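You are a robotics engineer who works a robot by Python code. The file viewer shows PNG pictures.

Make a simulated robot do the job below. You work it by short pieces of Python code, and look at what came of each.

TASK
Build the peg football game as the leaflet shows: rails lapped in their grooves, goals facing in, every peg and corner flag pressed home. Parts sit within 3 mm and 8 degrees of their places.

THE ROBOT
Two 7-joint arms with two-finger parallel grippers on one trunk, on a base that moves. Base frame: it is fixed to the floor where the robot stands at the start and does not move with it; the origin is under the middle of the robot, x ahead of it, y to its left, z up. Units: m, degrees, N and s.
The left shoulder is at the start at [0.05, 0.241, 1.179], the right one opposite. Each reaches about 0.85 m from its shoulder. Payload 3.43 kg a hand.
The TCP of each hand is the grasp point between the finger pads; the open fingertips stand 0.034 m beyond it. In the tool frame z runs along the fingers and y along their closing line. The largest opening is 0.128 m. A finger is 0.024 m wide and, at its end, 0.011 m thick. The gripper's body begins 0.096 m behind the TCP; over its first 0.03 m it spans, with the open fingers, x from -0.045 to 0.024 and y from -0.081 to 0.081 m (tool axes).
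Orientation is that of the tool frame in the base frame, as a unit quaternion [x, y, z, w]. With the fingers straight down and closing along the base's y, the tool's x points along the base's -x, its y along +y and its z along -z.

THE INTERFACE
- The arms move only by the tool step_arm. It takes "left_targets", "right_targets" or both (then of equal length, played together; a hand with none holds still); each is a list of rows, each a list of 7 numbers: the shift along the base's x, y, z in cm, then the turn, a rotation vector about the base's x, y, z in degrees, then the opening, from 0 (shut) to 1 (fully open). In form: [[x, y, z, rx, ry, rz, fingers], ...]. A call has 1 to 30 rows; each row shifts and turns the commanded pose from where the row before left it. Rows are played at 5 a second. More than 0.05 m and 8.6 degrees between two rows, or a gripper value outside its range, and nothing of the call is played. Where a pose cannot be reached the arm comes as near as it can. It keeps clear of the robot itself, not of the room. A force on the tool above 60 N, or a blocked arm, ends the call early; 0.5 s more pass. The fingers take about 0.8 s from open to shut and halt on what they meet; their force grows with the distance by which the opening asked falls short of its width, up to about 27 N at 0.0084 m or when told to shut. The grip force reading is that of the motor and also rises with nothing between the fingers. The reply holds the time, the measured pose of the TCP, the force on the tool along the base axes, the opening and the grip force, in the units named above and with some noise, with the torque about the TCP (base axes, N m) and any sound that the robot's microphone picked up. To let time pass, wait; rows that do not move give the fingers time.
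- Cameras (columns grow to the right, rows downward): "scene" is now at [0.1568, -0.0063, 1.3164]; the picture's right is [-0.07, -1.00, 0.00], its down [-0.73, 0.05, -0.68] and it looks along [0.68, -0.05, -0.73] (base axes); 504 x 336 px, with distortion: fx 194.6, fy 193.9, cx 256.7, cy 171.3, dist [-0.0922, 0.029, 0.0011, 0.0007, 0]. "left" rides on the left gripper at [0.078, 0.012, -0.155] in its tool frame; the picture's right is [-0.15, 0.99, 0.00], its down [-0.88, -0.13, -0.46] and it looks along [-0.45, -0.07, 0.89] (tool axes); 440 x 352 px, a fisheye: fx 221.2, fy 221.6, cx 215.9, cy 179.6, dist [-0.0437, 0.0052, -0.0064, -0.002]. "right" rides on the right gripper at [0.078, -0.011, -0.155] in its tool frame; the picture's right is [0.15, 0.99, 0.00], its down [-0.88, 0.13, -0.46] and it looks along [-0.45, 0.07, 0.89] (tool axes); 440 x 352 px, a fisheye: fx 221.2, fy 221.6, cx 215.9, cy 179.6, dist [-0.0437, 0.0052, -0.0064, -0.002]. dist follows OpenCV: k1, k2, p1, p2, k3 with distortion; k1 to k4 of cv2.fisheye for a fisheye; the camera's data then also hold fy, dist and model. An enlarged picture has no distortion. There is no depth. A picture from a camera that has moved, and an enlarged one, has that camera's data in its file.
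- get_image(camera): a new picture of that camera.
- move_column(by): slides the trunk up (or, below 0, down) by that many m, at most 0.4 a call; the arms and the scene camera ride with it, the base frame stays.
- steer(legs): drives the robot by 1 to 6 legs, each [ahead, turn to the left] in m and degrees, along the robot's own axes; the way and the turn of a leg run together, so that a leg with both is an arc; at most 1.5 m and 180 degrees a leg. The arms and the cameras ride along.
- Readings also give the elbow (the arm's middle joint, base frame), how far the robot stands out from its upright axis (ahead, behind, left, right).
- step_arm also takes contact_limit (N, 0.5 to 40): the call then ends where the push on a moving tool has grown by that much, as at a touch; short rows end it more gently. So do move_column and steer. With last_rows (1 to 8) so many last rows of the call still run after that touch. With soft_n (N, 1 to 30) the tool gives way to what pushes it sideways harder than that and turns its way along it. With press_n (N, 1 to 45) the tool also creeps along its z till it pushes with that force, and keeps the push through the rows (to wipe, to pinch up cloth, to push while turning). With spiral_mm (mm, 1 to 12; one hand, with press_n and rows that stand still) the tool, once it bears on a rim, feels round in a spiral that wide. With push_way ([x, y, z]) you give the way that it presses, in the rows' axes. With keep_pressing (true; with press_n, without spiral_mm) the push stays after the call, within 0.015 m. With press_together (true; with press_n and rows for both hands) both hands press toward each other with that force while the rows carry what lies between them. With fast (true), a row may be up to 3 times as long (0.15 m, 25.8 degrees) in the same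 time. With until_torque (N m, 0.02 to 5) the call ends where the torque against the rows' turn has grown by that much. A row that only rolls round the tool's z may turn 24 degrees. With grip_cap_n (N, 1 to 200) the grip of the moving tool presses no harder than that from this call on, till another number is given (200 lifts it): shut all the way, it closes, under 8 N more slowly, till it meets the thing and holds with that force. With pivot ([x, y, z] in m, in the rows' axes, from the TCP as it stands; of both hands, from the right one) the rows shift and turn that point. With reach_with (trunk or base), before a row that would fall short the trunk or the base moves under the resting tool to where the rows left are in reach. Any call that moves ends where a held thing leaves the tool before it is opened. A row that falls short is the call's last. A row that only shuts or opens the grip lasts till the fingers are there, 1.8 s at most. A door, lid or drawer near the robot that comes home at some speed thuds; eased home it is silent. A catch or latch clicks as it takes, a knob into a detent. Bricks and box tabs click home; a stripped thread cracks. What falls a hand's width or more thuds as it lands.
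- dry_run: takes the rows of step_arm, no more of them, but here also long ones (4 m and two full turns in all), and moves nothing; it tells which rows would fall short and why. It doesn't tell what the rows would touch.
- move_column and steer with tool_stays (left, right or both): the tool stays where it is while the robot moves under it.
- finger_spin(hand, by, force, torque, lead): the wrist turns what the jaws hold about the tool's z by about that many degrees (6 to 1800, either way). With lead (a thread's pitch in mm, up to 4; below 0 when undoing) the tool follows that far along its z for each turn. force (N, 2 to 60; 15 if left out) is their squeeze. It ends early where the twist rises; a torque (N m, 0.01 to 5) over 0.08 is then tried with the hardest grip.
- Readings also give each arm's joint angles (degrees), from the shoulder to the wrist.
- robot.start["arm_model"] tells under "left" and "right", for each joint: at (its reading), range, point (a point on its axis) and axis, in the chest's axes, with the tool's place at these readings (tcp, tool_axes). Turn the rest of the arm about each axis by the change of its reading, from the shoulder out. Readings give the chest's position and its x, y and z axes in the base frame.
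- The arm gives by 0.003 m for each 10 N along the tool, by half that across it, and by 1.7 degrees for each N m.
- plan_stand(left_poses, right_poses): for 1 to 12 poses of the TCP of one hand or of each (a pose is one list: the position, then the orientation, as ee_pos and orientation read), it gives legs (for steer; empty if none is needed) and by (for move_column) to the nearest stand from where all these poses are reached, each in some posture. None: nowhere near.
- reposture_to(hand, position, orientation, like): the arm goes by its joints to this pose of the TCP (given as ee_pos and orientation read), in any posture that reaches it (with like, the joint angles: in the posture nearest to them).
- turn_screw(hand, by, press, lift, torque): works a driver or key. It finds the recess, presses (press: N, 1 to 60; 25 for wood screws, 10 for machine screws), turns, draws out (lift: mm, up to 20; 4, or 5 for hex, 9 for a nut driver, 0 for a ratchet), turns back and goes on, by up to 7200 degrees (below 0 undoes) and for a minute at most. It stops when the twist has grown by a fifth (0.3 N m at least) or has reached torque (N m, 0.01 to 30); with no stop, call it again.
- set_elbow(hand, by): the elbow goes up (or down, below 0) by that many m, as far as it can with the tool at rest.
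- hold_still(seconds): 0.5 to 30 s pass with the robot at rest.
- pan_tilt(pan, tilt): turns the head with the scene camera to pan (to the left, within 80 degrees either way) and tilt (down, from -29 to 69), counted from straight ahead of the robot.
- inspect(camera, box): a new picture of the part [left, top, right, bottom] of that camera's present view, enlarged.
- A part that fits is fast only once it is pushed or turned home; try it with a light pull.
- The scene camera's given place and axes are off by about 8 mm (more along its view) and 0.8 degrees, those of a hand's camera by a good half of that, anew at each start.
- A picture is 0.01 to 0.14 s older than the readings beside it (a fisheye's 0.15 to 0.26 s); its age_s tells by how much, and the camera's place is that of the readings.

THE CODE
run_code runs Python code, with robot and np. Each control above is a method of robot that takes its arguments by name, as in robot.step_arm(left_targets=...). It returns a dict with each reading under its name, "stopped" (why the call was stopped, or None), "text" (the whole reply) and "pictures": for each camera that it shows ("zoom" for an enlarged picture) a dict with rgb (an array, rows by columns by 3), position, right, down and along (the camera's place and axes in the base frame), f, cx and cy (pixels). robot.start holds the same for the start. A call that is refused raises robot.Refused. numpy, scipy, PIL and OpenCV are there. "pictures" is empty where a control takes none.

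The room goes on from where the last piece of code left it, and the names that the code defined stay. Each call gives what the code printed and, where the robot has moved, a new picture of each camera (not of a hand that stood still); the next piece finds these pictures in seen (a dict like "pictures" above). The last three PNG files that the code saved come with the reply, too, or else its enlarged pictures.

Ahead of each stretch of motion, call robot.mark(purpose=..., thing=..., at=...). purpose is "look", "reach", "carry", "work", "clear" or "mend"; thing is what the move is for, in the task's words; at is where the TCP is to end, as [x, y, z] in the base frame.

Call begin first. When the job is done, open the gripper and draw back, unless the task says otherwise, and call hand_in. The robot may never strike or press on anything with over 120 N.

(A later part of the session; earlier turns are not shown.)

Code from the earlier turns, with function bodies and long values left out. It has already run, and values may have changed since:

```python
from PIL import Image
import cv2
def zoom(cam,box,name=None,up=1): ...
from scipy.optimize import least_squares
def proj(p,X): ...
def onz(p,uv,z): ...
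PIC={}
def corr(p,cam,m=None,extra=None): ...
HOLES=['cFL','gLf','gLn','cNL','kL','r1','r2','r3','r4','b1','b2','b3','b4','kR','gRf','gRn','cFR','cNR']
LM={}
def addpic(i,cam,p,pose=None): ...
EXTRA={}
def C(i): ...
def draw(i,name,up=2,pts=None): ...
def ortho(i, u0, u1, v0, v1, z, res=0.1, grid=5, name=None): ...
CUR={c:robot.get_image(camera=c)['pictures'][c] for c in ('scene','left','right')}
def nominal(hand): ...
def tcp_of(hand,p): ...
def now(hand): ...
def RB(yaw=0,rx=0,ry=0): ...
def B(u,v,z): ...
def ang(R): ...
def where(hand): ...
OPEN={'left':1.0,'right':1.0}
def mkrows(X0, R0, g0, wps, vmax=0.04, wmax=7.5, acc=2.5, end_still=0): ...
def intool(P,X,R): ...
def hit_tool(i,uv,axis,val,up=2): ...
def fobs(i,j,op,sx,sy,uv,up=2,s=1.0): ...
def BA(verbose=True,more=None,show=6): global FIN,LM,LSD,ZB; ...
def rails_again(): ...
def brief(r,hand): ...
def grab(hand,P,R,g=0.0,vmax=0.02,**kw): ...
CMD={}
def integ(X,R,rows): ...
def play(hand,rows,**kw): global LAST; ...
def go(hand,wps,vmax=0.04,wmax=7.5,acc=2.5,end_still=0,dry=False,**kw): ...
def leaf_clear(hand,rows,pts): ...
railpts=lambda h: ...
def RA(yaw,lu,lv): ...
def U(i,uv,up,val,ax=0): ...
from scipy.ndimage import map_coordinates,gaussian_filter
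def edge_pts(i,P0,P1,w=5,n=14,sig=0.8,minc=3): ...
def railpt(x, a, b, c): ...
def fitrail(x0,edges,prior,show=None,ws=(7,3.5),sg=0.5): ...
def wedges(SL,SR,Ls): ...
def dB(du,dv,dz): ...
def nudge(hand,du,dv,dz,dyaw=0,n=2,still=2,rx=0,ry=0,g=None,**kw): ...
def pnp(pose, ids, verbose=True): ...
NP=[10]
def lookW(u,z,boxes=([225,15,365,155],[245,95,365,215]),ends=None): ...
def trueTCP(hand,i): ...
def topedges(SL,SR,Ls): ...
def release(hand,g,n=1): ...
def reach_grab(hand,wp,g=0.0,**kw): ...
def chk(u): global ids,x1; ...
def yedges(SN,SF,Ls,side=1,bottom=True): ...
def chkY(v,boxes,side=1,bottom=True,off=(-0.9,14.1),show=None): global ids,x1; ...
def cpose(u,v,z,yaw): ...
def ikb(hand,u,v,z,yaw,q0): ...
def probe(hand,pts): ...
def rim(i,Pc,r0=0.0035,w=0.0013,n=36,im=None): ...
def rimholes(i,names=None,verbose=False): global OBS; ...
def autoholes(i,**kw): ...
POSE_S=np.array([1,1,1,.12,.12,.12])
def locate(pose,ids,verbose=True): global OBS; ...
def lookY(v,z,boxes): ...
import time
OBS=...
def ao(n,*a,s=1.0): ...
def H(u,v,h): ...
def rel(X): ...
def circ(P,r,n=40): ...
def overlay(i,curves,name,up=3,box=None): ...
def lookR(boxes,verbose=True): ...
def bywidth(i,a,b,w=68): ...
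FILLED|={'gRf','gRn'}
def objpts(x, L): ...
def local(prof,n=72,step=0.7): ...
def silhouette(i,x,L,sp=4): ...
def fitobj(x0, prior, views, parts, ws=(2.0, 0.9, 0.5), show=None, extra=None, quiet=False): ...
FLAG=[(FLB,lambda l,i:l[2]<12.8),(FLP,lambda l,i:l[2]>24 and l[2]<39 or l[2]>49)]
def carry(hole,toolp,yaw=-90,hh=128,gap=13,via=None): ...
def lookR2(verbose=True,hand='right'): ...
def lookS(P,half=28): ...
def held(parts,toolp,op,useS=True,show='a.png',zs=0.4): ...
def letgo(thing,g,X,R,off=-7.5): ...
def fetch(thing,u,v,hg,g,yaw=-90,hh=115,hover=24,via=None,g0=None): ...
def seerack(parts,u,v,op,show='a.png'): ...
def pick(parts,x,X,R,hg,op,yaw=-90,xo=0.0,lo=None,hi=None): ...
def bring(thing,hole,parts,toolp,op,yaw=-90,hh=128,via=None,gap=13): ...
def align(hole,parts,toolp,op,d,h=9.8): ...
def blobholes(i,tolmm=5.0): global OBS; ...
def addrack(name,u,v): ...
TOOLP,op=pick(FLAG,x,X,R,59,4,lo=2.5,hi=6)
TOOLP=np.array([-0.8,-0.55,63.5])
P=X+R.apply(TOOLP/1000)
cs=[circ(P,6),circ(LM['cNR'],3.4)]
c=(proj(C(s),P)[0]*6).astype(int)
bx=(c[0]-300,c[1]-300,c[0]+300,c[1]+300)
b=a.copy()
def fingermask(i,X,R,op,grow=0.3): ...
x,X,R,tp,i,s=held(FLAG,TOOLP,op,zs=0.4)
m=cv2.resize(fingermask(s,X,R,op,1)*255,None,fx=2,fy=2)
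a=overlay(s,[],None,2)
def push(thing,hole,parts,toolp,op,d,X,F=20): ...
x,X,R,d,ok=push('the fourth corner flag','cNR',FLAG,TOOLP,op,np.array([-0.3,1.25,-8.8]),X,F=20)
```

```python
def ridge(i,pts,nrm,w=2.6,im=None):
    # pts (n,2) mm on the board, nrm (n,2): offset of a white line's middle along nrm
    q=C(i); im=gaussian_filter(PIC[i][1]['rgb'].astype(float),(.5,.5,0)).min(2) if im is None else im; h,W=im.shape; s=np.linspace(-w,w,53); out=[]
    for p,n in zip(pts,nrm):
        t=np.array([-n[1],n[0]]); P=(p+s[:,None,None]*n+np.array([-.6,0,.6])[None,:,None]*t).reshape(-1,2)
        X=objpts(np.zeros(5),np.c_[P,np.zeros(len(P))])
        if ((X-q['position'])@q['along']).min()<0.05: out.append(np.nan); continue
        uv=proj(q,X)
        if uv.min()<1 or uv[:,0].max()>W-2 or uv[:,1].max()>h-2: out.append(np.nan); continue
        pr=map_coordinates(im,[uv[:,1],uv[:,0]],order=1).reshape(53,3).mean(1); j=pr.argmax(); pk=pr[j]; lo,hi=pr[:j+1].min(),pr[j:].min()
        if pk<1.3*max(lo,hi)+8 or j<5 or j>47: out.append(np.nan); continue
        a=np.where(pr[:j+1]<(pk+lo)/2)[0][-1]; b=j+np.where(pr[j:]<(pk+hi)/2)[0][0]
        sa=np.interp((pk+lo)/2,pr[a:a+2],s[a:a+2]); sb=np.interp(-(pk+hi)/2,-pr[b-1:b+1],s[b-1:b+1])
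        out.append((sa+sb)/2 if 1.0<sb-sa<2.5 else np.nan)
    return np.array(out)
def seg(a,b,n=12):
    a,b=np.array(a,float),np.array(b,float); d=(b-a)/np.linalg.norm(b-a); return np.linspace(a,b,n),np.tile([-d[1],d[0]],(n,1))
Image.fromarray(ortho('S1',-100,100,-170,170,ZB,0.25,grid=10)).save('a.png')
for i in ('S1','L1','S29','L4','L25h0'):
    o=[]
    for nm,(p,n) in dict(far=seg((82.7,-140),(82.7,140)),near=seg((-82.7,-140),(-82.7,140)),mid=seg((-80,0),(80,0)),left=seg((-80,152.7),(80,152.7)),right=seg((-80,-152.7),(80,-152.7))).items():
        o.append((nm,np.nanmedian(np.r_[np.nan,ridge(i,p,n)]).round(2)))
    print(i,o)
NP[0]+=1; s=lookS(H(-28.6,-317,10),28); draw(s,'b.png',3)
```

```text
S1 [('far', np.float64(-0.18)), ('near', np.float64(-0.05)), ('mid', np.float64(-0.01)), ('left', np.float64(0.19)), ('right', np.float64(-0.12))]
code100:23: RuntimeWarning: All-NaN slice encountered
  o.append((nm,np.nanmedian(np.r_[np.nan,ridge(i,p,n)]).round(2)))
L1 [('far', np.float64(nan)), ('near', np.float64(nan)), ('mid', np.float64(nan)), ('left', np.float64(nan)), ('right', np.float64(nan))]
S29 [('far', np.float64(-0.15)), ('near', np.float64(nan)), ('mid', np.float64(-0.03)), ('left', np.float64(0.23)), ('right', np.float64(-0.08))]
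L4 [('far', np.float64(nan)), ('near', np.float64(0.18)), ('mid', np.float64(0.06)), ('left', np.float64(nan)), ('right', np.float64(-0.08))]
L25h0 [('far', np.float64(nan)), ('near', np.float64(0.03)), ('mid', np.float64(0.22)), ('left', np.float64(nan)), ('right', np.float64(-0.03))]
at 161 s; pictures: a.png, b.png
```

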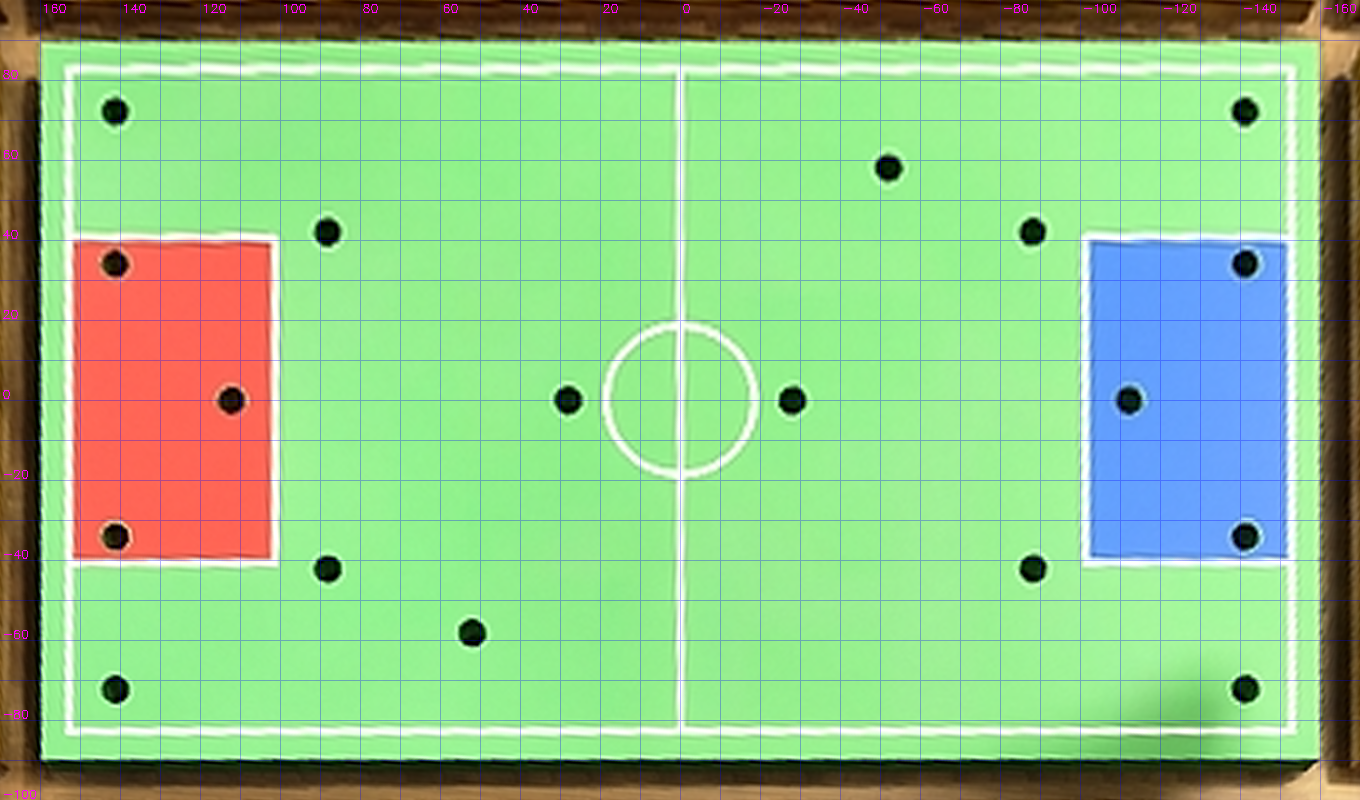

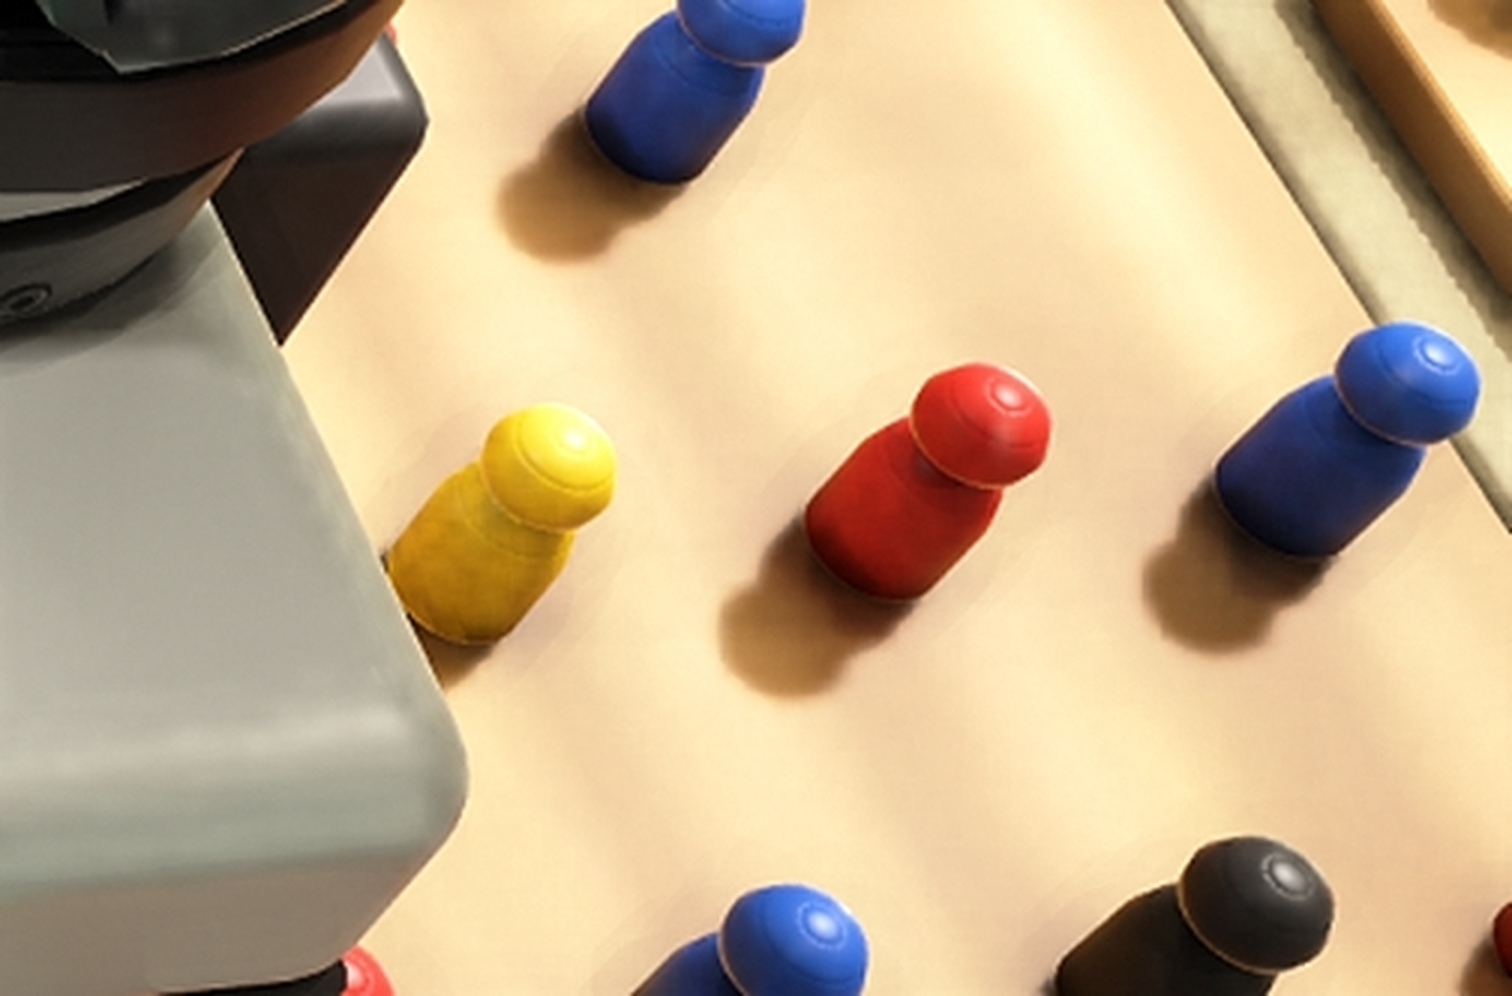

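```python
def circl(r,n=24): a=np.linspace(0,2*np.pi,n,endpoint=False)+0.13; N=np.c_[np.cos(a),np.sin(a)]; return r*N,N
def linesets(a=82.6,b=152.85,c=40.7,e=101.2,rc=18.7):
    D={}
    def out(p,n): sg=np.sign((p*n).sum(1).mean()) or 1; return p,n*sg
    for s in (1,-1):
        D['side%d'%s]=out(*seg((s*a,-140),(s*a,140),24)); D['end%d'%s]=out(*seg((-78,s*b),(78,s*b),14)); D['box%d'%s]=out(*seg((-37,s*e),(37,s*e),10))
        for t in (1,-1): D['bs%d%d'%(s,t)]=out(*seg((t*c,s*105),(t*c,s*148),7))
    D['mid']=seg((-79,0),(79,0),16); D['circ']=circl(rc); return D
D=linesets(); acc={}
for i in ['S1','S29']+[k for k in PIC if k.startswith(('R48_','R49_','R58_','R59_','R42_','R43_','R33_','R38_'))]:
    for nm,(p,n) in D.items():
        o=ridge(i,p,n); acc.setdefault(nm,[]).extend(o[np.isfinite(o)])
print({k:(len(v),round(float(np.median(v)),2)) for k,v in acc.items() if v})
for rb in (7.0,7.5,8.0):
    body=local([(rb,0),(rb,13),(rb*0.76,20.5)]); head=local([(6.5*np.sin(t),27.5-6.5*np.cos(t)) for t in np.linspace(0.3,np.pi-.05,12)],48)
    PEG=[(body,lambda l,i:l[2]<12.9),(head,lambda l,i:l[2]>28)]
    x=fitobj([-28.6,-341.3,-4.1,0,0],np.array([2,2,.1,.3,.3]),[(s,None),('R29p',None),('R1p',None)],PEG,show='abc'[int(rb*2-14)]+'.png')
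```

```text
{'side1': (85, 0.17), 'end1': (29, 0.06), 'box1': (75, -0.1), 'bs11': (40, -0.08), 'bs1-1': (29, -0.04), 'side-1': (72, 0.21), 'end-1': (35, -0.04), 'box-1': (92, 0.05), 'bs-11': (46, -0.12), 'bs-1-1': (46, -0.16), 'mid': (76, 0.04), 'circ': (169, -0.22)}
obj [ -28.21 -341.5    -2.94   -2.25    3.97] +- [0.09 0.1  0.2  0.28 0.4 ] [('S62z', 44, np.float64(0.07), np.float64(0.09)), ('S62z', 25, np.float64(0.02), np.float64(0.06)), ('R29p', 22, np.float64(0.16), np.float64(0.24)), ('R29p', 4, np.float64(0.09), np.float64(0.53)), ('R1p', 19, np.float64(-0.03), np.float64(0.15)), ('R1p', 3, np.float64(-0.0), np.float64(0.5))]
obj [ -28.05 -341.08   -1.68   -4.01    4.84] +- [0.09 0.1  0.17 0.34 0.33] [('S62z', 28, np.float64(-0.01), np.float64(0.09)), ('S62z', 26, np.float64(0.02), np.float64(0.1)), ('R29p', 21, np.float64(0.58), np.float64(0.72)), ('R29p', 4, np.float64(0.39), np.float64(0.88)), ('R1p', 18, np.float64(0.09), np.float64(0.17)), ('R1p', 2, np.float64(1.04), np.float64(1.04))]
obj [ -28.55 -343.31   -4.63   -0.18    4.95] +- [0.13 0.11 0.26 0.42 0.41] [('S62z', 27, np.float64(0.08), np.float64(0.22)), ('S62z', 24, np.float64(0.01), np.float64(0.09)), ('R29p', 12, np.float64(-0.05), np.float64(0.29)), ('R29p', 6, np.float64(0.15), np.float64(0.16)), ('R1p', 7, np.float64(0.01), np.float64(0.19)), ('R1p', 5, np.float64(0.49), np.float64(0.49))]
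at 161 s; pictures: a.png, b.png, c.png
```

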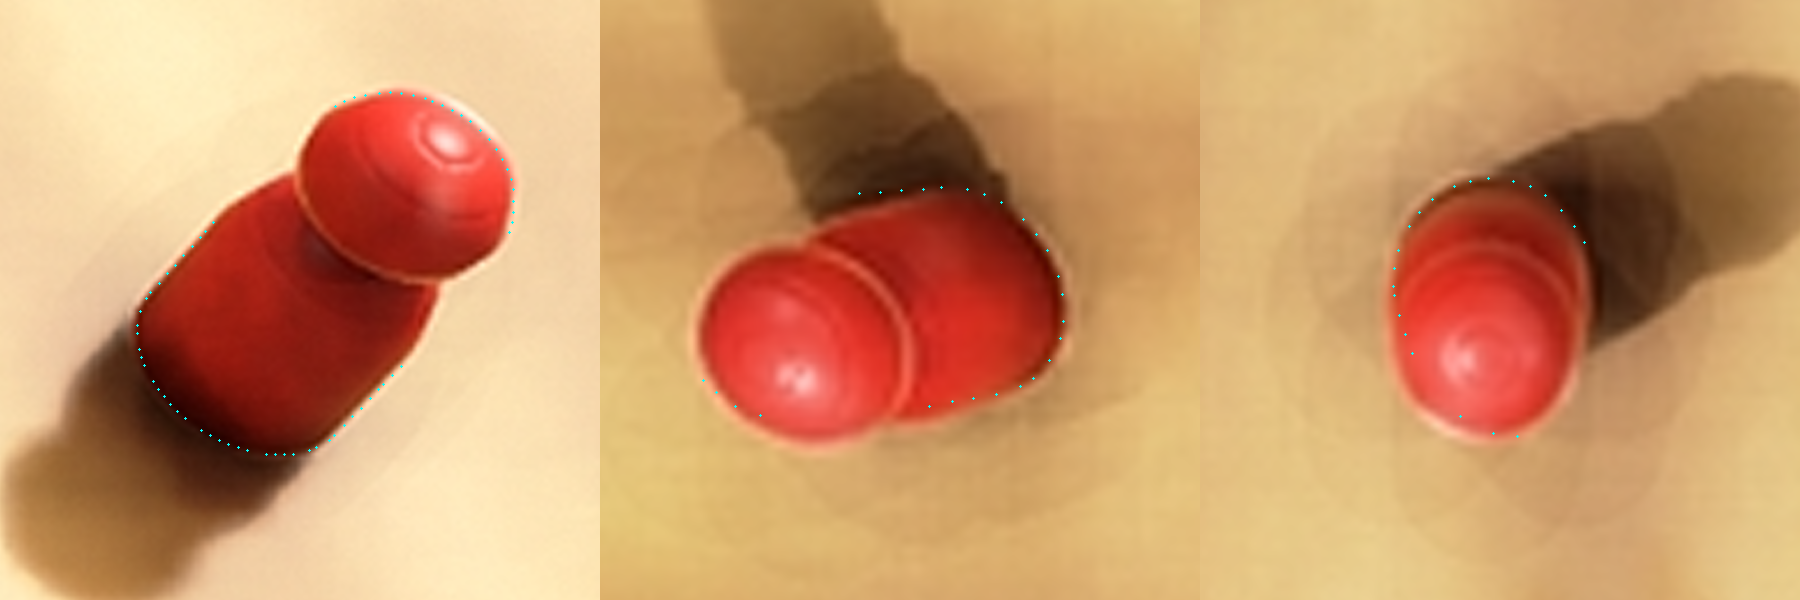

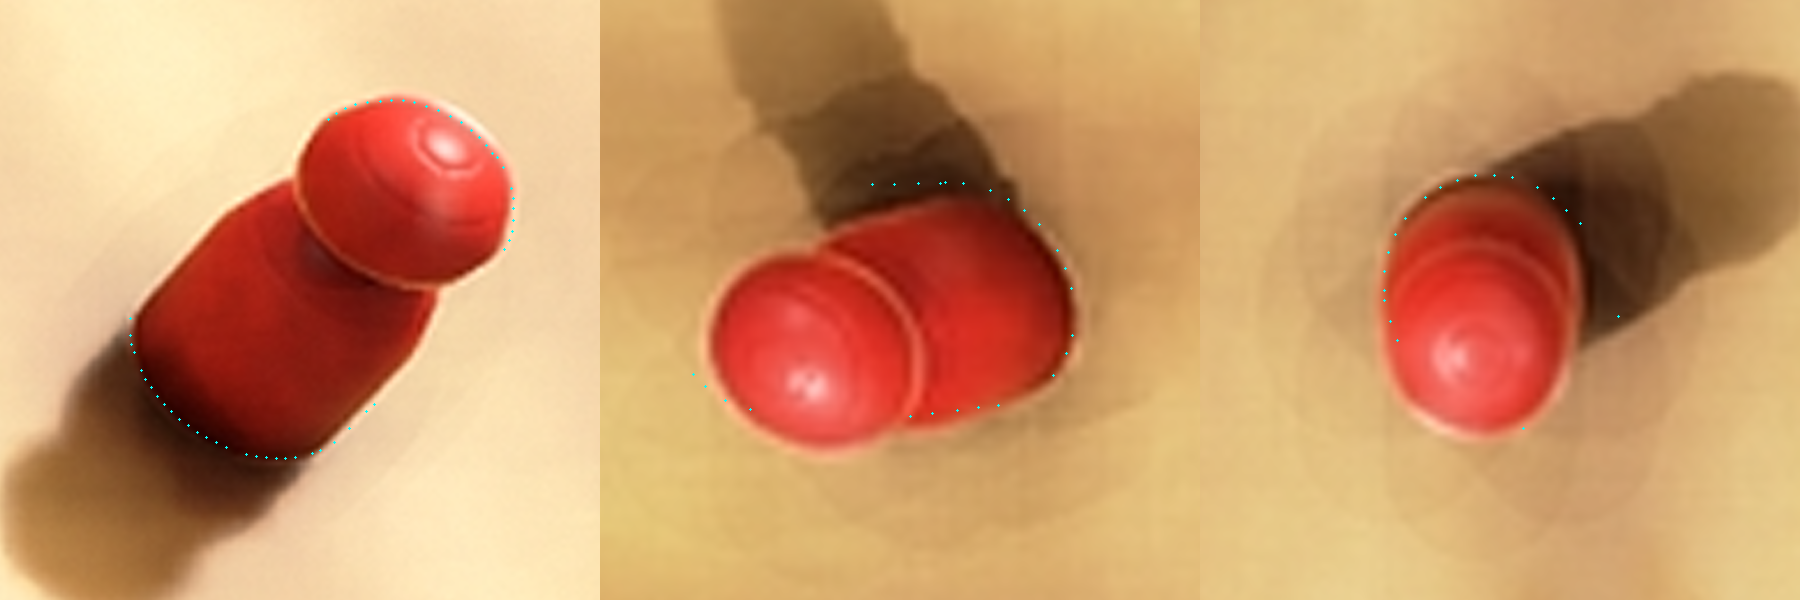

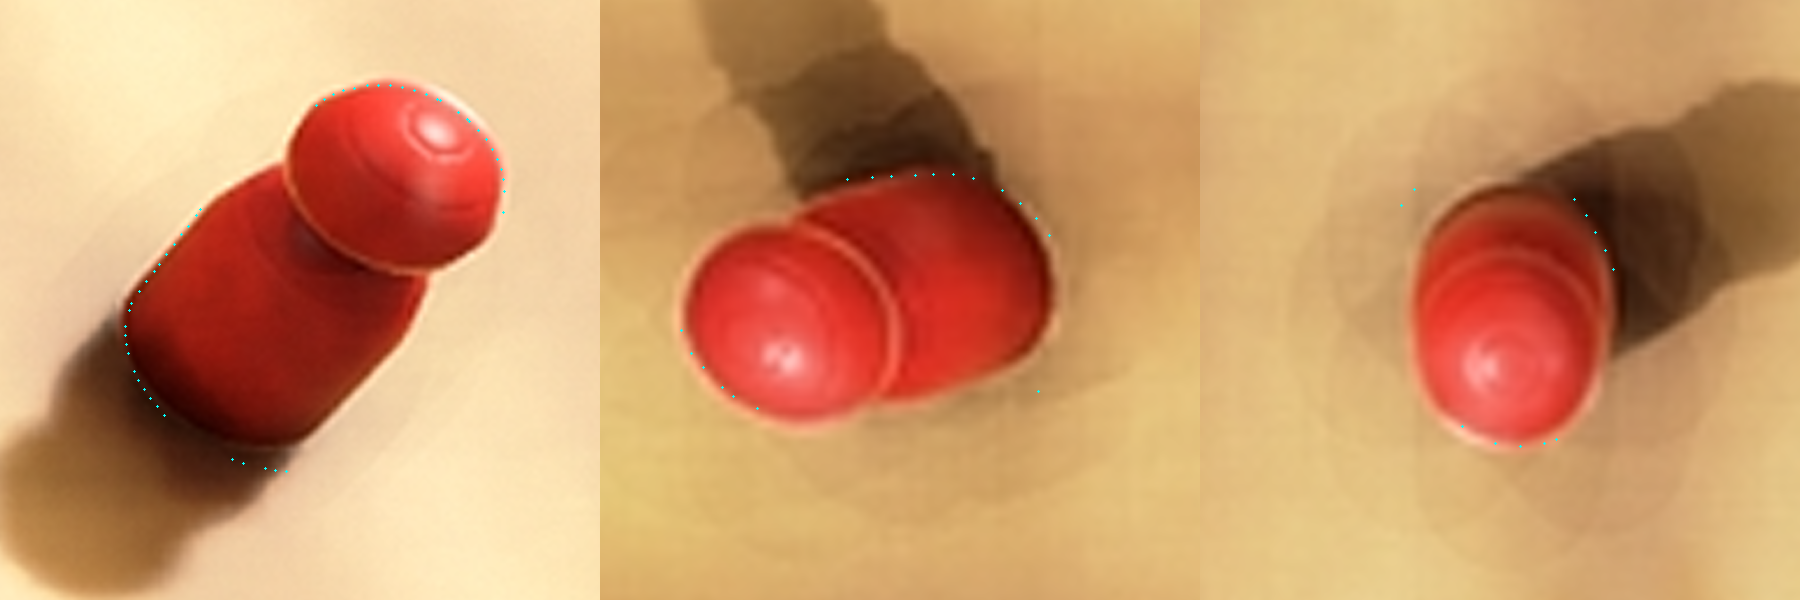

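```python
LINES=linesets(82.79,152.86,40.6,101.18,18.5); LP=np.vstack([v[0] for v in LINES.values()]); LN=np.vstack([v[1] for v in LINES.values()]); LID=np.concatenate([[j]*len(v[0]) for j,v in enumerate(LINES.values())])
LX=objpts(np.zeros(5),np.c_[LP,np.zeros(len(LP))]); LN3=objpts(np.zeros(5),np.c_[LP+LN,np.zeros(len(LP))])-LX
def pnp2(pose,ids,verbose):
    obs=[o for o in OBS if o[0] in ids and o[1] in LM and o[1] in HOLES]; LO=[]
    for i in ids:
        q=C(i); dep=(LX-q['position'])@q['along']; uv=proj(q,LX); h,w=PIC[i][1]['rgb'].shape[:2]; v=(dep>0.05)&(uv[:,0]>0)&(uv[:,0]<w)&(uv[:,1]>0)&(uv[:,1]<h)
        if not v.any(): continue
        o=np.full(len(LP),np.nan); o[v]=ridge(i,LP[v],LN[v]); k=np.isfinite(o)
        if k.sum()<3: continue
        cnt=np.bincount(LID[k],minlength=LID.max()+1)[LID[k]]
        LO.append((i,k,proj(q,LX[k]+LN3[k]*o[k,None]),0.08*np.sqrt(np.maximum(cnt/2,1))))
    def f(e):
        r=[(proj(corr(PIC[o[0]][1],PIC[o[0]][0],None,e),LM[o[1]])[0]-o[2])/(o[3]*(2.5 if o[1][0]=='h' else 1)) for o in obs]
        for i,k,uv,sg in LO: r.append(((onz(corr(PIC[i][1],PIC[i][0],None,e),uv,ZB)-LX[k])*LN3[k]).sum(1)*1e6/sg)
        return np.concatenate(r+[e/POSE_S])
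    s=least_squares(f,EXTRA.get(pose,np.zeros(6)),loss='cauchy',f_scale=2); EXTRA[pose]=s.x
    if verbose: print(pose,len(obs),'holes',sum(l[1].sum() for l in LO),'line pts; extra',s.x.round(2),'med',np.median(np.abs(s.fun[:-6])).round(2) if len(s.fun)>6 else None)
def locate(pose,ids,verbose=True):
    global OBS
    EXTRA.pop(pose,None); OBS=[o for o in OBS if not(o[0] in ids and o[1] in HOLES)]
    if sum(blobholes(i) for i in ids): pnp(pose,ids,False)
    pnp2(pose,ids,False)
    for i in ids: rimholes(i)
    pnp2(pose,ids,verbose)
def lookR2(verbose=True,hand='right'):
    NP[0]+=1; k=hand[0].upper()+'%d'%NP[0]; X,R=now(hand); addpic(k+'full',hand,CUR[hand],k); q=C(k+'full')
    Pw=np.vstack([[LM[h] for h in HOLES if h not in FILLED],LX[::3]]); Pw=Pw[((Pw-q['position'])@q['along'])>0.05]; uv=proj(q,Pw)
    addpic(k+'o',hand,zoom(hand,[178,108,252,182]),k); ids=[k+'o']
    for x0 in (70,150,230,310):
        for y0 in (0,80,160):
            if ((uv[:,0]>x0)&(uv[:,0]<x0+80)&(uv[:,1]>y0)&(uv[:,1]<y0+80)).any():
                i=k+'_%d'%len(ids); addpic(i,hand,zoom(hand,[x0-4,max(y0-4,0),x0+84,y0+84]),k); ids.append(i)
    locate(k,ids,verbose); X,R=trueTCP(hand,ids[0])
    for i in ids[1:]+[k+'full']: del PIC[i]
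    global OBS; OBS=[o for o in OBS if o[0] in PIC]
    if verbose: print('true',rel(X),ang(R))
    return ids[0],X,R
t0=time.time(); i,X,R=lookR2(); print(time.time()-t0)
PEGB=local([(6.4,0),(6.95,0.8),(6.95,13),(5.3,20.5)]); PEG=[(PEGB,lambda l,i:l[2]<12.9)]
def seerack(parts,u,v,op,show='a.png'):
    i,X,R=lookR2(); s=lookS(H(u,v,8))
    x=fitobj([u,v,-4.1,0,0],np.array([2,2,.1,.1,.1]),[(i,fingermask(i,X,R,op)),(s,fingermask(s,X,R,op,1))],parts,show=show,ws=(2.5,1.2,.6)); tp=intool(H(*x[:3]),X,R); print('in tool',tp)
    return x,X,R,tp
letgo('fourth corner flag',0.07,X,R,off=0)
r=fetch('first red peg',-80.3,-244,35,0.23,hh=100,hover=22)
addrack('hF4',76,-389.5)
x,X,R,tp=seerack(PEG,-80.8,-245.4,30)
```

```text
R63 14 holes 197 line pts; extra [-0.95 -0.27  0.54 -0.05  0.02  0.02] med 0.41
true [ -71.68 -140.21   62.64] [-89.99  -0.01  -0.08]
12.81503939628601
right t 161.3 [ -73.48 -141.07  912.62] [-89.97   0.01  -0.08] F [1.1, 0.7, -1.0] T [-0.01, 0.0, -0.03] open 0.0092 grip 0.0 q [89, 43, -97, 132, -95, 85, -2] | stop: None []
  meas-cmd [-2.66 -1.14  0.99] [ 0.02  0.06 -0.05]
right t 163.6 [ -82.62 -243.24  904.02] [-89.98  -0.36  -0.29] F [-0.8, -0.3, -0.3] T [-0.03, 0.02, 0.0] open 0.0292 grip 0.0 q [87, 66, -98, 136, -98, 84, -20] | stop: None []
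  meas-cmd [-2.32  0.76 -1.43] [ 0.02 -0.36 -0.29]
hF4 not seen (array([ 0.7687, -0.5472,  0.8442]), np.float64(3.4226747212625495), np.float64(0.2777777777777778), np.float64(27.23550954262143))
R64 14 holes 88 line pts; extra [ 0.49  0.32  1.18  0.01 -0.01  0.02] med 0.59
true [ -82.06 -243.96   54.65] [-90.    -0.36  -0.28]
obj [ -80.32 -245.48   -4.09    0.     -0.01] +- [0.07 0.1  0.18 0.2  0.2 ] [('R64o', 38, np.float64(-0.05), np.float64(0.06)), ('S64z', 32, np.float64(0.05), np.float64(0.05))]
in tool [-1.23  2.1  58.74]
at 164 s; pictures: scene, right, a.png
```

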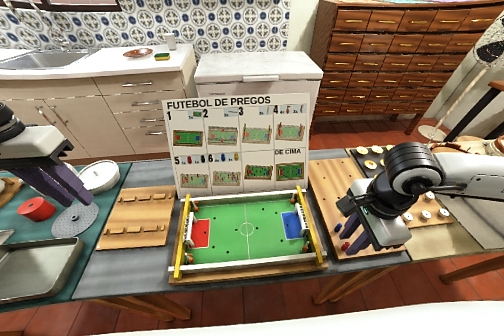

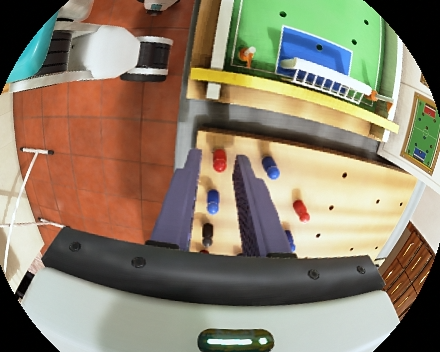

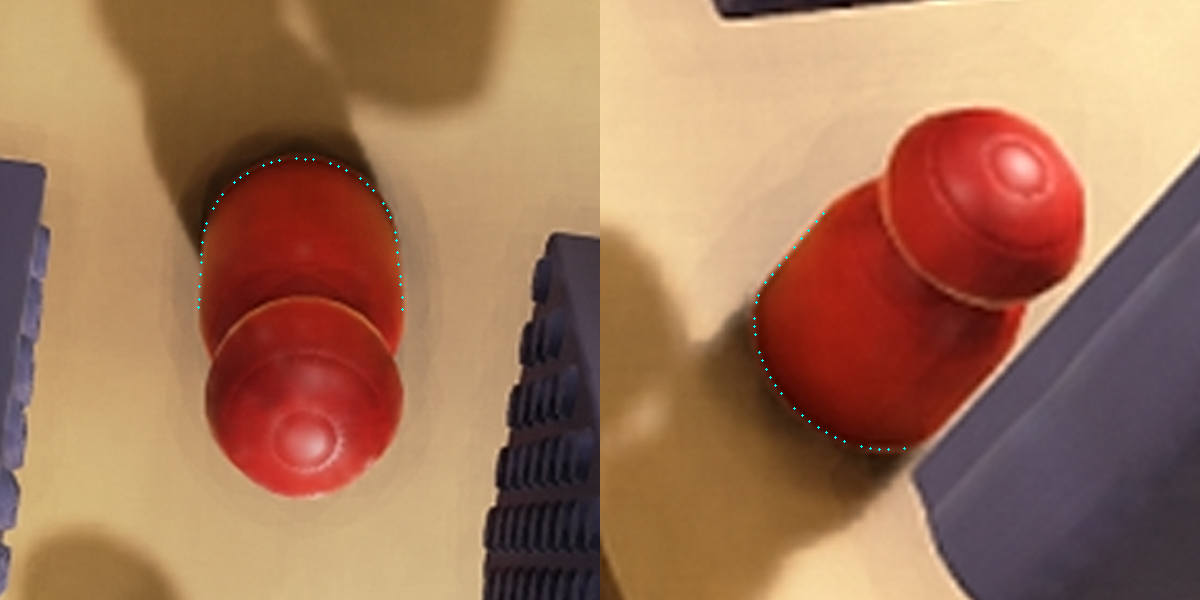

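```python
def pick(parts,x,X,R,hg,op,yaw=-90,xo=0.0,lo=None,hi=None):
    CMD['right']=(X,R); g=OPEN['right']; t=rel(H(x[0],x[1],0)-RB(yaw).apply(np.array([xo,-0.55,0])/1000)); h0=rel(X)[2]
    wp=[(H(t[0],t[1],h0-8),RB(yaw),g,0.004,0.012),(H(t[0],t[1],hg),RB(yaw),g,0,0.012)]
    rows=mkrows(X,R,g,wp,acc=1.5)+[[0,0,0,0,0,0,g],[0,0,0,0,0,0,0.0]]
    r=play('right',rows); op=r['right_opening']*1000
    assert lo<op<hi,op
    i,X,R=lookR2(); s=lookS(H(x[0],x[1],8))
    y=fitobj([x[0],x[1],-4.1,0,0],np.array([1,1,.1,.3,.3]),[(i,fingermask(i,X,R,op)),(s,fingermask(s,X,R,op,1))],parts,show='b.png'); tp=intool(H(*y[:3]),X,R); print('in tool',tp)
    CMD['right']=(X,R); return np.array([tp[0],-0.55,tp[2]]),op
TOOLP,op=pick(PEG,x,X,R,34.8,14,lo=11,hi=15.5)
x,X,R,tp,d=bring('first red peg, to its hole at the red end','r2',PEG,TOOLP,op,hh=108,gap=12)
```

```text
right t 165.1 [ -79.94 -246.49  883.48] [-90.07   0.1    0.03] F [0.3, -0.2, -0.4] T [0.01, -0.05, -0.03] open 0.0124 grip 27.4 q [84, 66, -99, 135, -102, 81, -21] | stop: None []
  meas-cmd [-0.17 -1.01  0.22] [-0.07  0.1   0.03]
R65 11 holes 67 line pts; extra [ 0.55 -0.29  0.94  0.06 -0.01 -0.  ] med 0.46
true [ -79.42 -246.42   33.97] [-90.07   0.09   0.09]
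obj [ -80.02 -245.56   -4.07    0.01   -0.  ] +- [0.11 0.11 0.22 0.6  0.6 ] [('R65o', 17, np.float64(0.01), np.float64(0.05)), ('S65z', 14, np.float64(-0.0), np.float64(0.04))]
in tool [ 0.8  -0.66 38.04]
right t 168.6 [-41.66  89.44 901.36] [-90.06   0.07   0.04] F [-0.3, 0.5, -0.2] T [0.02, 0.03, -0.01] open 0.0124 grip 27.1 q [88, -3, -97, 94, -93, 84, 6] | stop: None []
  meas-cmd [-0.11  2.09  2.87] [-0.06  0.07  0.04]
R66 2 holes 83 line pts; extra [-0.43  0.29  0.98  0.13  0.04  0.02] med 0.32
true [-41.93  89.04  51.99] [-90.06   0.09   0.17]
obj [-42.47  89.86  13.78  -0.07  -0.16] +- [0.17 0.67 1.83 0.8  0.8 ] [('R66o', 17, np.float64(-0.0), np.float64(0.02))]
in tool [ 0.7  -0.6  38.21]
to hole [  0.37  -1.71 -13.78]
at 169 s; pictures: scene, right, b.png, a.png
```

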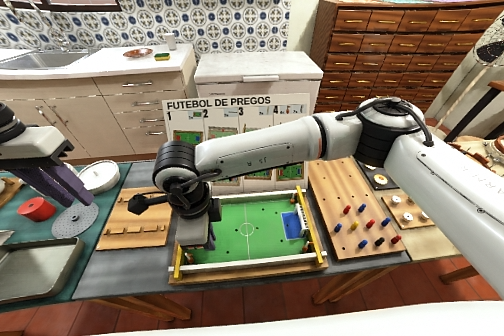

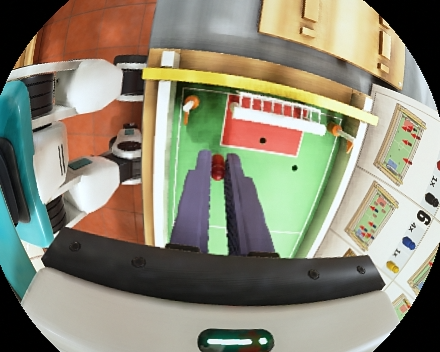

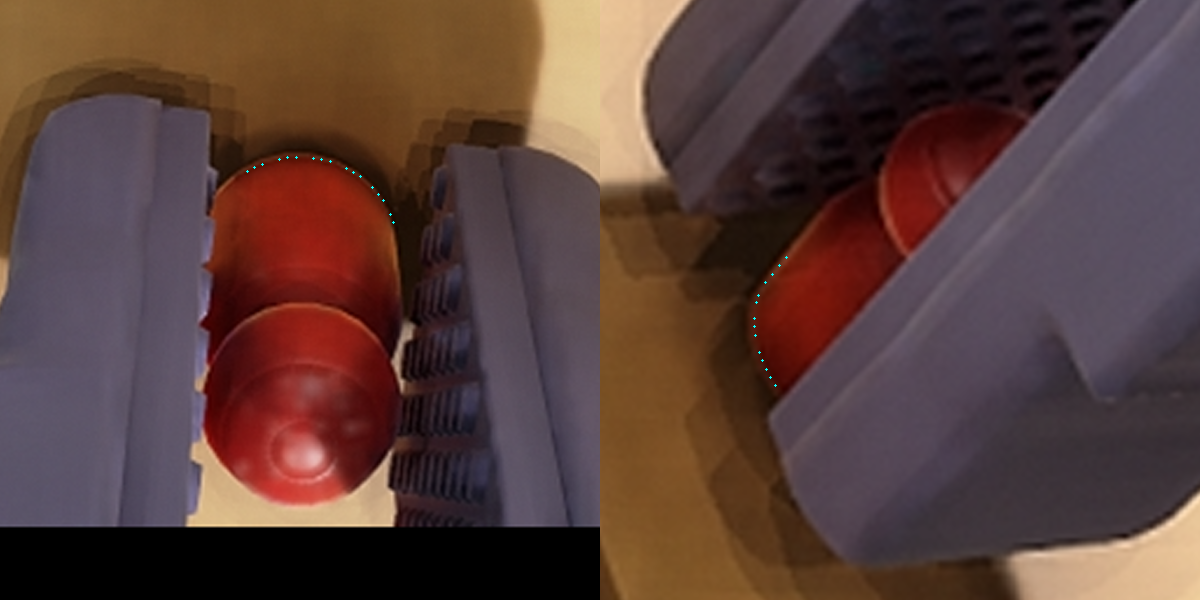

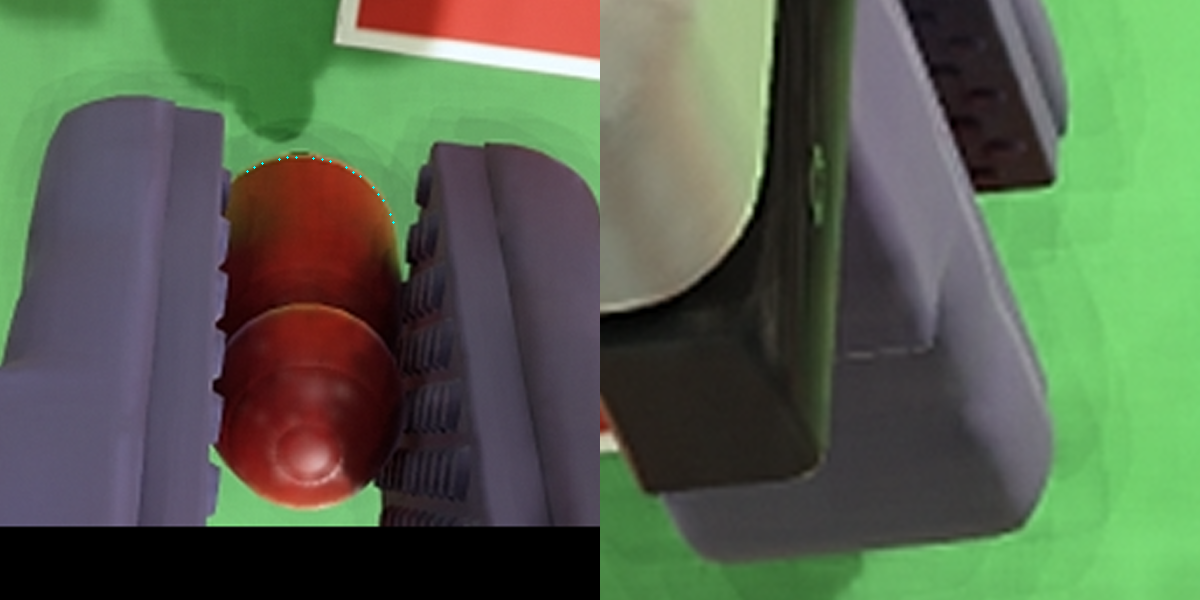

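```python
def align(hole,parts,toolp,op,d,h=9.8):
    r=nudge('right',d[0],d[1],min(d[2]+h,0),n=2,still=2); assert not r['stopped']
    x,X,R,tp,i,s=held(parts,toolp,op,zs=0.3); d=(rel(LM[hole])-x[:3]).round(2); print('to hole',d); return x,X,R,tp,d
x,X,R,tp,d=align('r2',PEG,TOOLP,op,d)
if np.hypot(d[0],d[1])<1.2: x,X,R,d,ok=push('the first red peg','r2',PEG,TOOLP,op,d,X,F=20)
```

```text
right t 169.5 [-40.12  87.71 897.63] [-90.06   0.19   0.01] F [-0.6, 0.2, -0.1] T [-0.06, 0.0, 0.0] open 0.0124 grip 26.5 q [87, -3, -97, 94, -93, 83, 6] | stop: None []
  meas-cmd [1.06 2.07 3.11] [-0.06  0.19  0.01]
R67 2 holes 82 line pts; extra [-0.31  0.05  0.92  0.18 -0.01 -0.03] med 0.28
true [-40.47  87.69  48.12] [-90.03   0.13   0.18]
obj [-41.22  88.82  10.07  -0.18  -0.17] +- [0.14 0.24 0.6  0.81 0.8 ] [('R67o', 16, np.float64(-0.02), np.float64(0.06))]
in tool [ 1.   -0.84 38.05]
to hole [ -0.88  -0.67 -10.07]
right t 172.7 [-41.53  86.4  886.67] [-90.03   0.19  -0.02] F [0.2, -0.2, 1.6] T [-0.01, -0.04, -0.01] open 0.0124 grip 27.5 q [86, -3, -98, 94, -94, 82, 6] | stop: stopped in row 13 (right hand): the force on the tool changed by as much as was asked; the commanded pose now lies on the row's line, as far along as the tool got ['heard: snap', "stopped in row 13 (right hand): the force on the tool changed by as much as was asked; the commanded pose now lies on the row's line, as far along as the tool got"]
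  (command re-read)
R68 2 holes 90 line pts; extra [ 0.34 -0.76  0.81  0.23 -0.1  -0.06] med 0.38
true [-41.62  87.33  36.81] [-90.03   0.05   0.19]
obj [-41.97  88.27  -0.63  -0.04  -0.21] +- [0.23 1.   2.74 0.8  0.8 ] [('R68o', 16, np.float64(-0.01), np.float64(0.02))]
in tool [ 0.82 -0.39 37.45]
to hole [-0.13 -0.12  0.63] SNAP
at 173 s; pictures: scene, right, a.png, c.png
```

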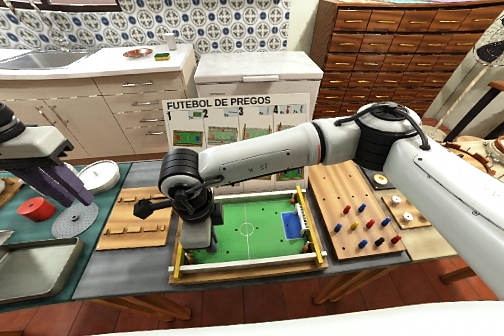

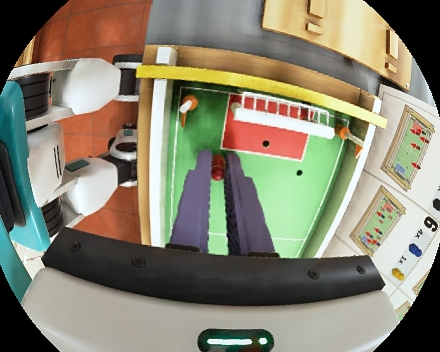

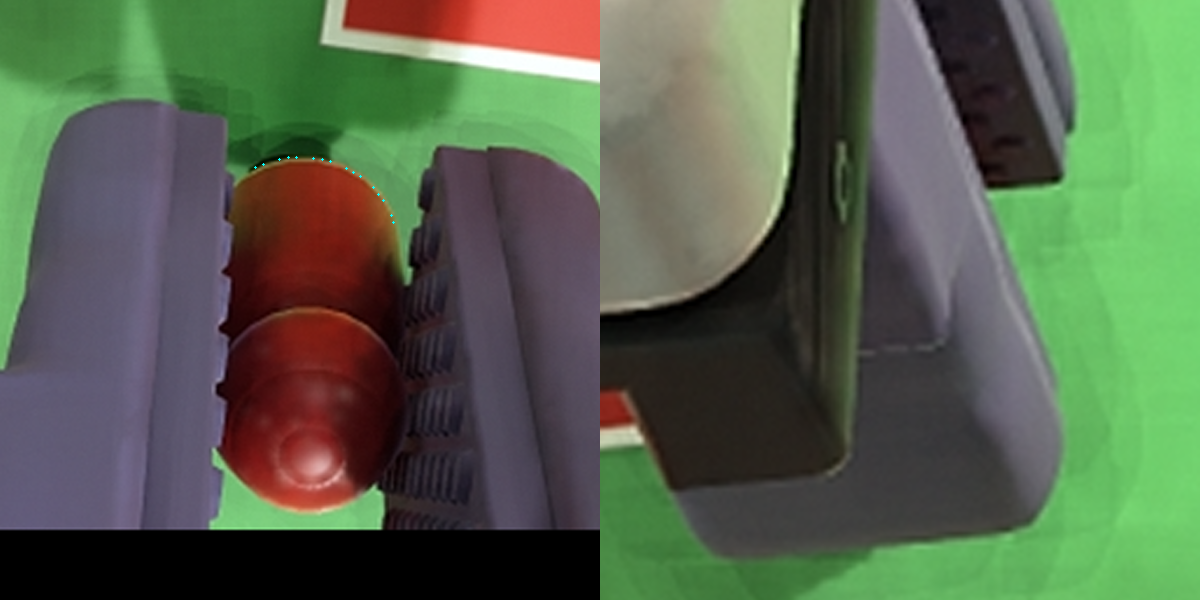

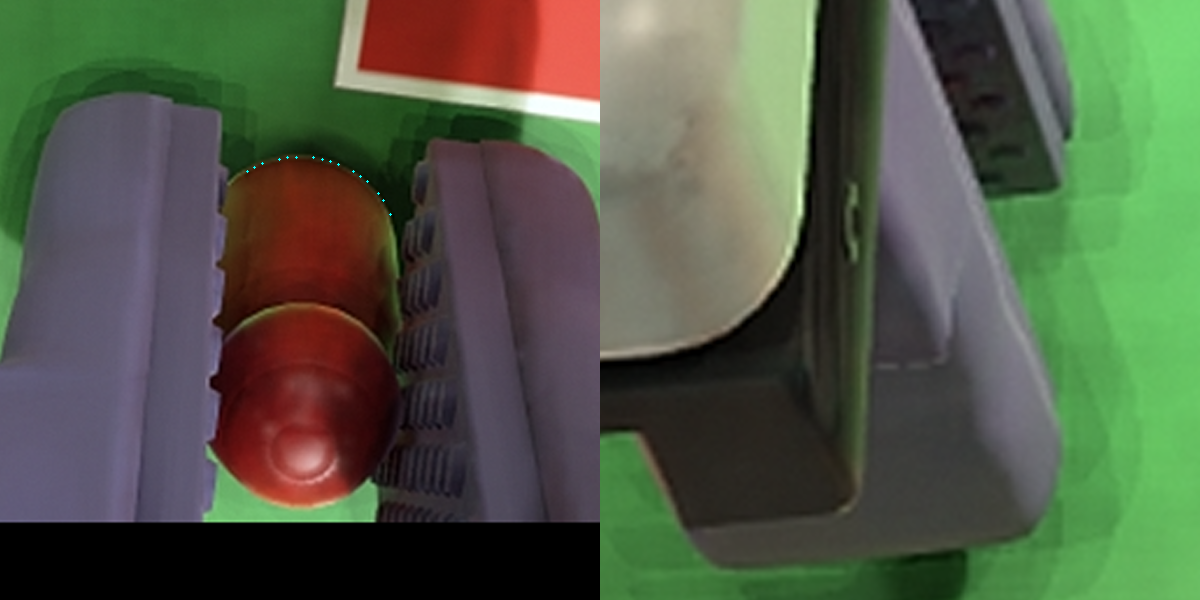

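```python
RACK={'redA':(-80.4,-245.5),'blueA':(-80.4,-293.5),'black':(-80.4,-341.5),'redB':(-80.4,-389.5),'blueB':(-28.3,-245.5),'yellow':(-28.3,-293.5),'redC':(-28.3,-341.5),'blueC':(-28.3,-389.5),'redD':(23.8,-293.5),'blueD':(23.8,-341.5)}
def nextpeg(prev,prevrack,name,thing,hole,where_):
    global x,X,R,tp,d,TOOLP,op
    letgo(prev,0.18,X,R,off=0)
    u,v=RACK[name]; r=fetch(thing,u,v+1.5,35.8,0.23,hh=98,hover=21); assert not r['stopped']
    x,X,R,tp=seerack(PEG,u,v,30); assert abs(tp[0])<5 and abs(tp[1])<5
    TOOLP,op=pick(PEG,x,X,R,35.8,14,lo=11,hi=15.5)
    x,X,R,tp,d=bring(thing+', '+where_,hole,PEG,TOOLP,op,hh=108,gap=10.5)
    u,v=RACK[name]; addrack('h'+name,u,v)
def seat(thing,hole):
    global x,X,R,tp,d,ok
    x,X,R,tp,i,s=held(PEG,TOOLP,op,zs=0.3); d=(rel(LM[hole])-x[:3]).round(2); print('to hole',d)
    for _ in range(2):
        if np.hypot(d[0],d[1])>1.2: x,X,R,tp,d=align(hole,PEG,TOOLP,op,d)
    assert np.hypot(d[0],d[1])<=1.2
    x,X,R,d,ok=push(thing,hole,PEG,TOOLP,op,d,X,F=20)
    assert ok
nextpeg('first red peg','redA','black','black keeper peg','kL','to the red box')
```

```text
right t 173.4 [-41.89  85.49 885.95] [-90.05   0.11   0.05] F [-0.1, 0.5, -0.2] T [-0.02, 0.02, -0.01] open 0.0231 grip 0.0 q [86, -2, -98, 95, -94, 82, 6] | stop: None []
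  meas-cmd [-0.35 -0.9  -0.71] [-0.02 -0.08  0.07]
right t 176.9 [ -80.3  -340.48  905.99] [-89.99   0.03   0.08] F [-0.7, -0.4, -0.5] T [0.02, 0.0, 0.02] open 0.0295 grip 0.1 q [84, 84, -93, 132, -96, 84, -43] | stop: None []
  meas-cmd [ 0.1  -0.48  0.73] [0.01 0.03 0.08]
R69 7 holes 24 line pts; extra [-0.89  0.96  1.45  0.14  0.12  0.02] med 0.36
true [ -80.65 -341.69   56.49] [-89.95   0.13   0.24]
obj [ -80.21 -341.82   -4.57    0.     -0.01] +- [0.09 0.18 0.34 0.2  0.2 ] [('R69o', 36, np.float64(-0.05), np.float64(0.08)), ('S69z', 47, np.float64(0.02), np.float64(0.04))]
in tool [-0.39  0.3  61.06]
right t 178.7 [ -79.47 -341.92  884.97] [-90.07   0.04  -0.48] F [-0.2, 0.4, -0.6] T [0.0, 0.05, 0.02] open 0.0124 grip 26.8 q [82, 83, -94, 132, -100, 81, -43] | stop: None []
  meas-cmd [ 0.19 -0.1   0.71] [-0.07  0.04 -0.48]
R70 4 holes 10 line pts; extra [-0.25 -0.23  1.09  0.11 -0.01 -0.04] med 0.3
true [ -79.75 -341.96   35.28] [-90.04  -0.    -0.37]
obj [ -80.47 -341.51   -4.07    0.01   -0.02] +- [0.18 0.16 0.21 0.6  0.6 ] [('R70o', 16, np.float64(-0.1), np.float64(0.14)), ('S70z', 18, np.float64(0.03), np.float64(0.03))]
in tool [ 0.7  -0.72 39.35]
right t 182.8 [ -0.83 111.74 900.83] [-90.05  -0.21   0.17] F [-0.9, 0.2, -0.2] T [0.01, -0.01, 0.02] open 0.0123 grip 27.0 q [87, -7, -96, 81, -92, 84, -3] | stop: None []
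  meas-cmd [-1.37  0.25  2.53] [-0.05 -0.21  0.17]
R71 1 holes 70 line pts; extra [ 0.16 -1.43  1.78 -0.02  0.03 -0.04] med 0.26
true [ -0.65 112.19  50.17] [-90.    -0.19   0.15]
obj [ -1.22 113.    10.95   0.21  -0.16] +- [0.17 0.66 1.83 0.8  0.8 ] [('R71o', 15, np.float64(-0.01), np.float64(0.02))]
in tool [ 0.71 -0.44 39.23]
to hole [  1.21  -0.81 -10.94]
hblack [ -80.22 -341.81   -4.3 ] 3.71 1.0
at 183 s; pictures: scene, right, b.png, a.png
```

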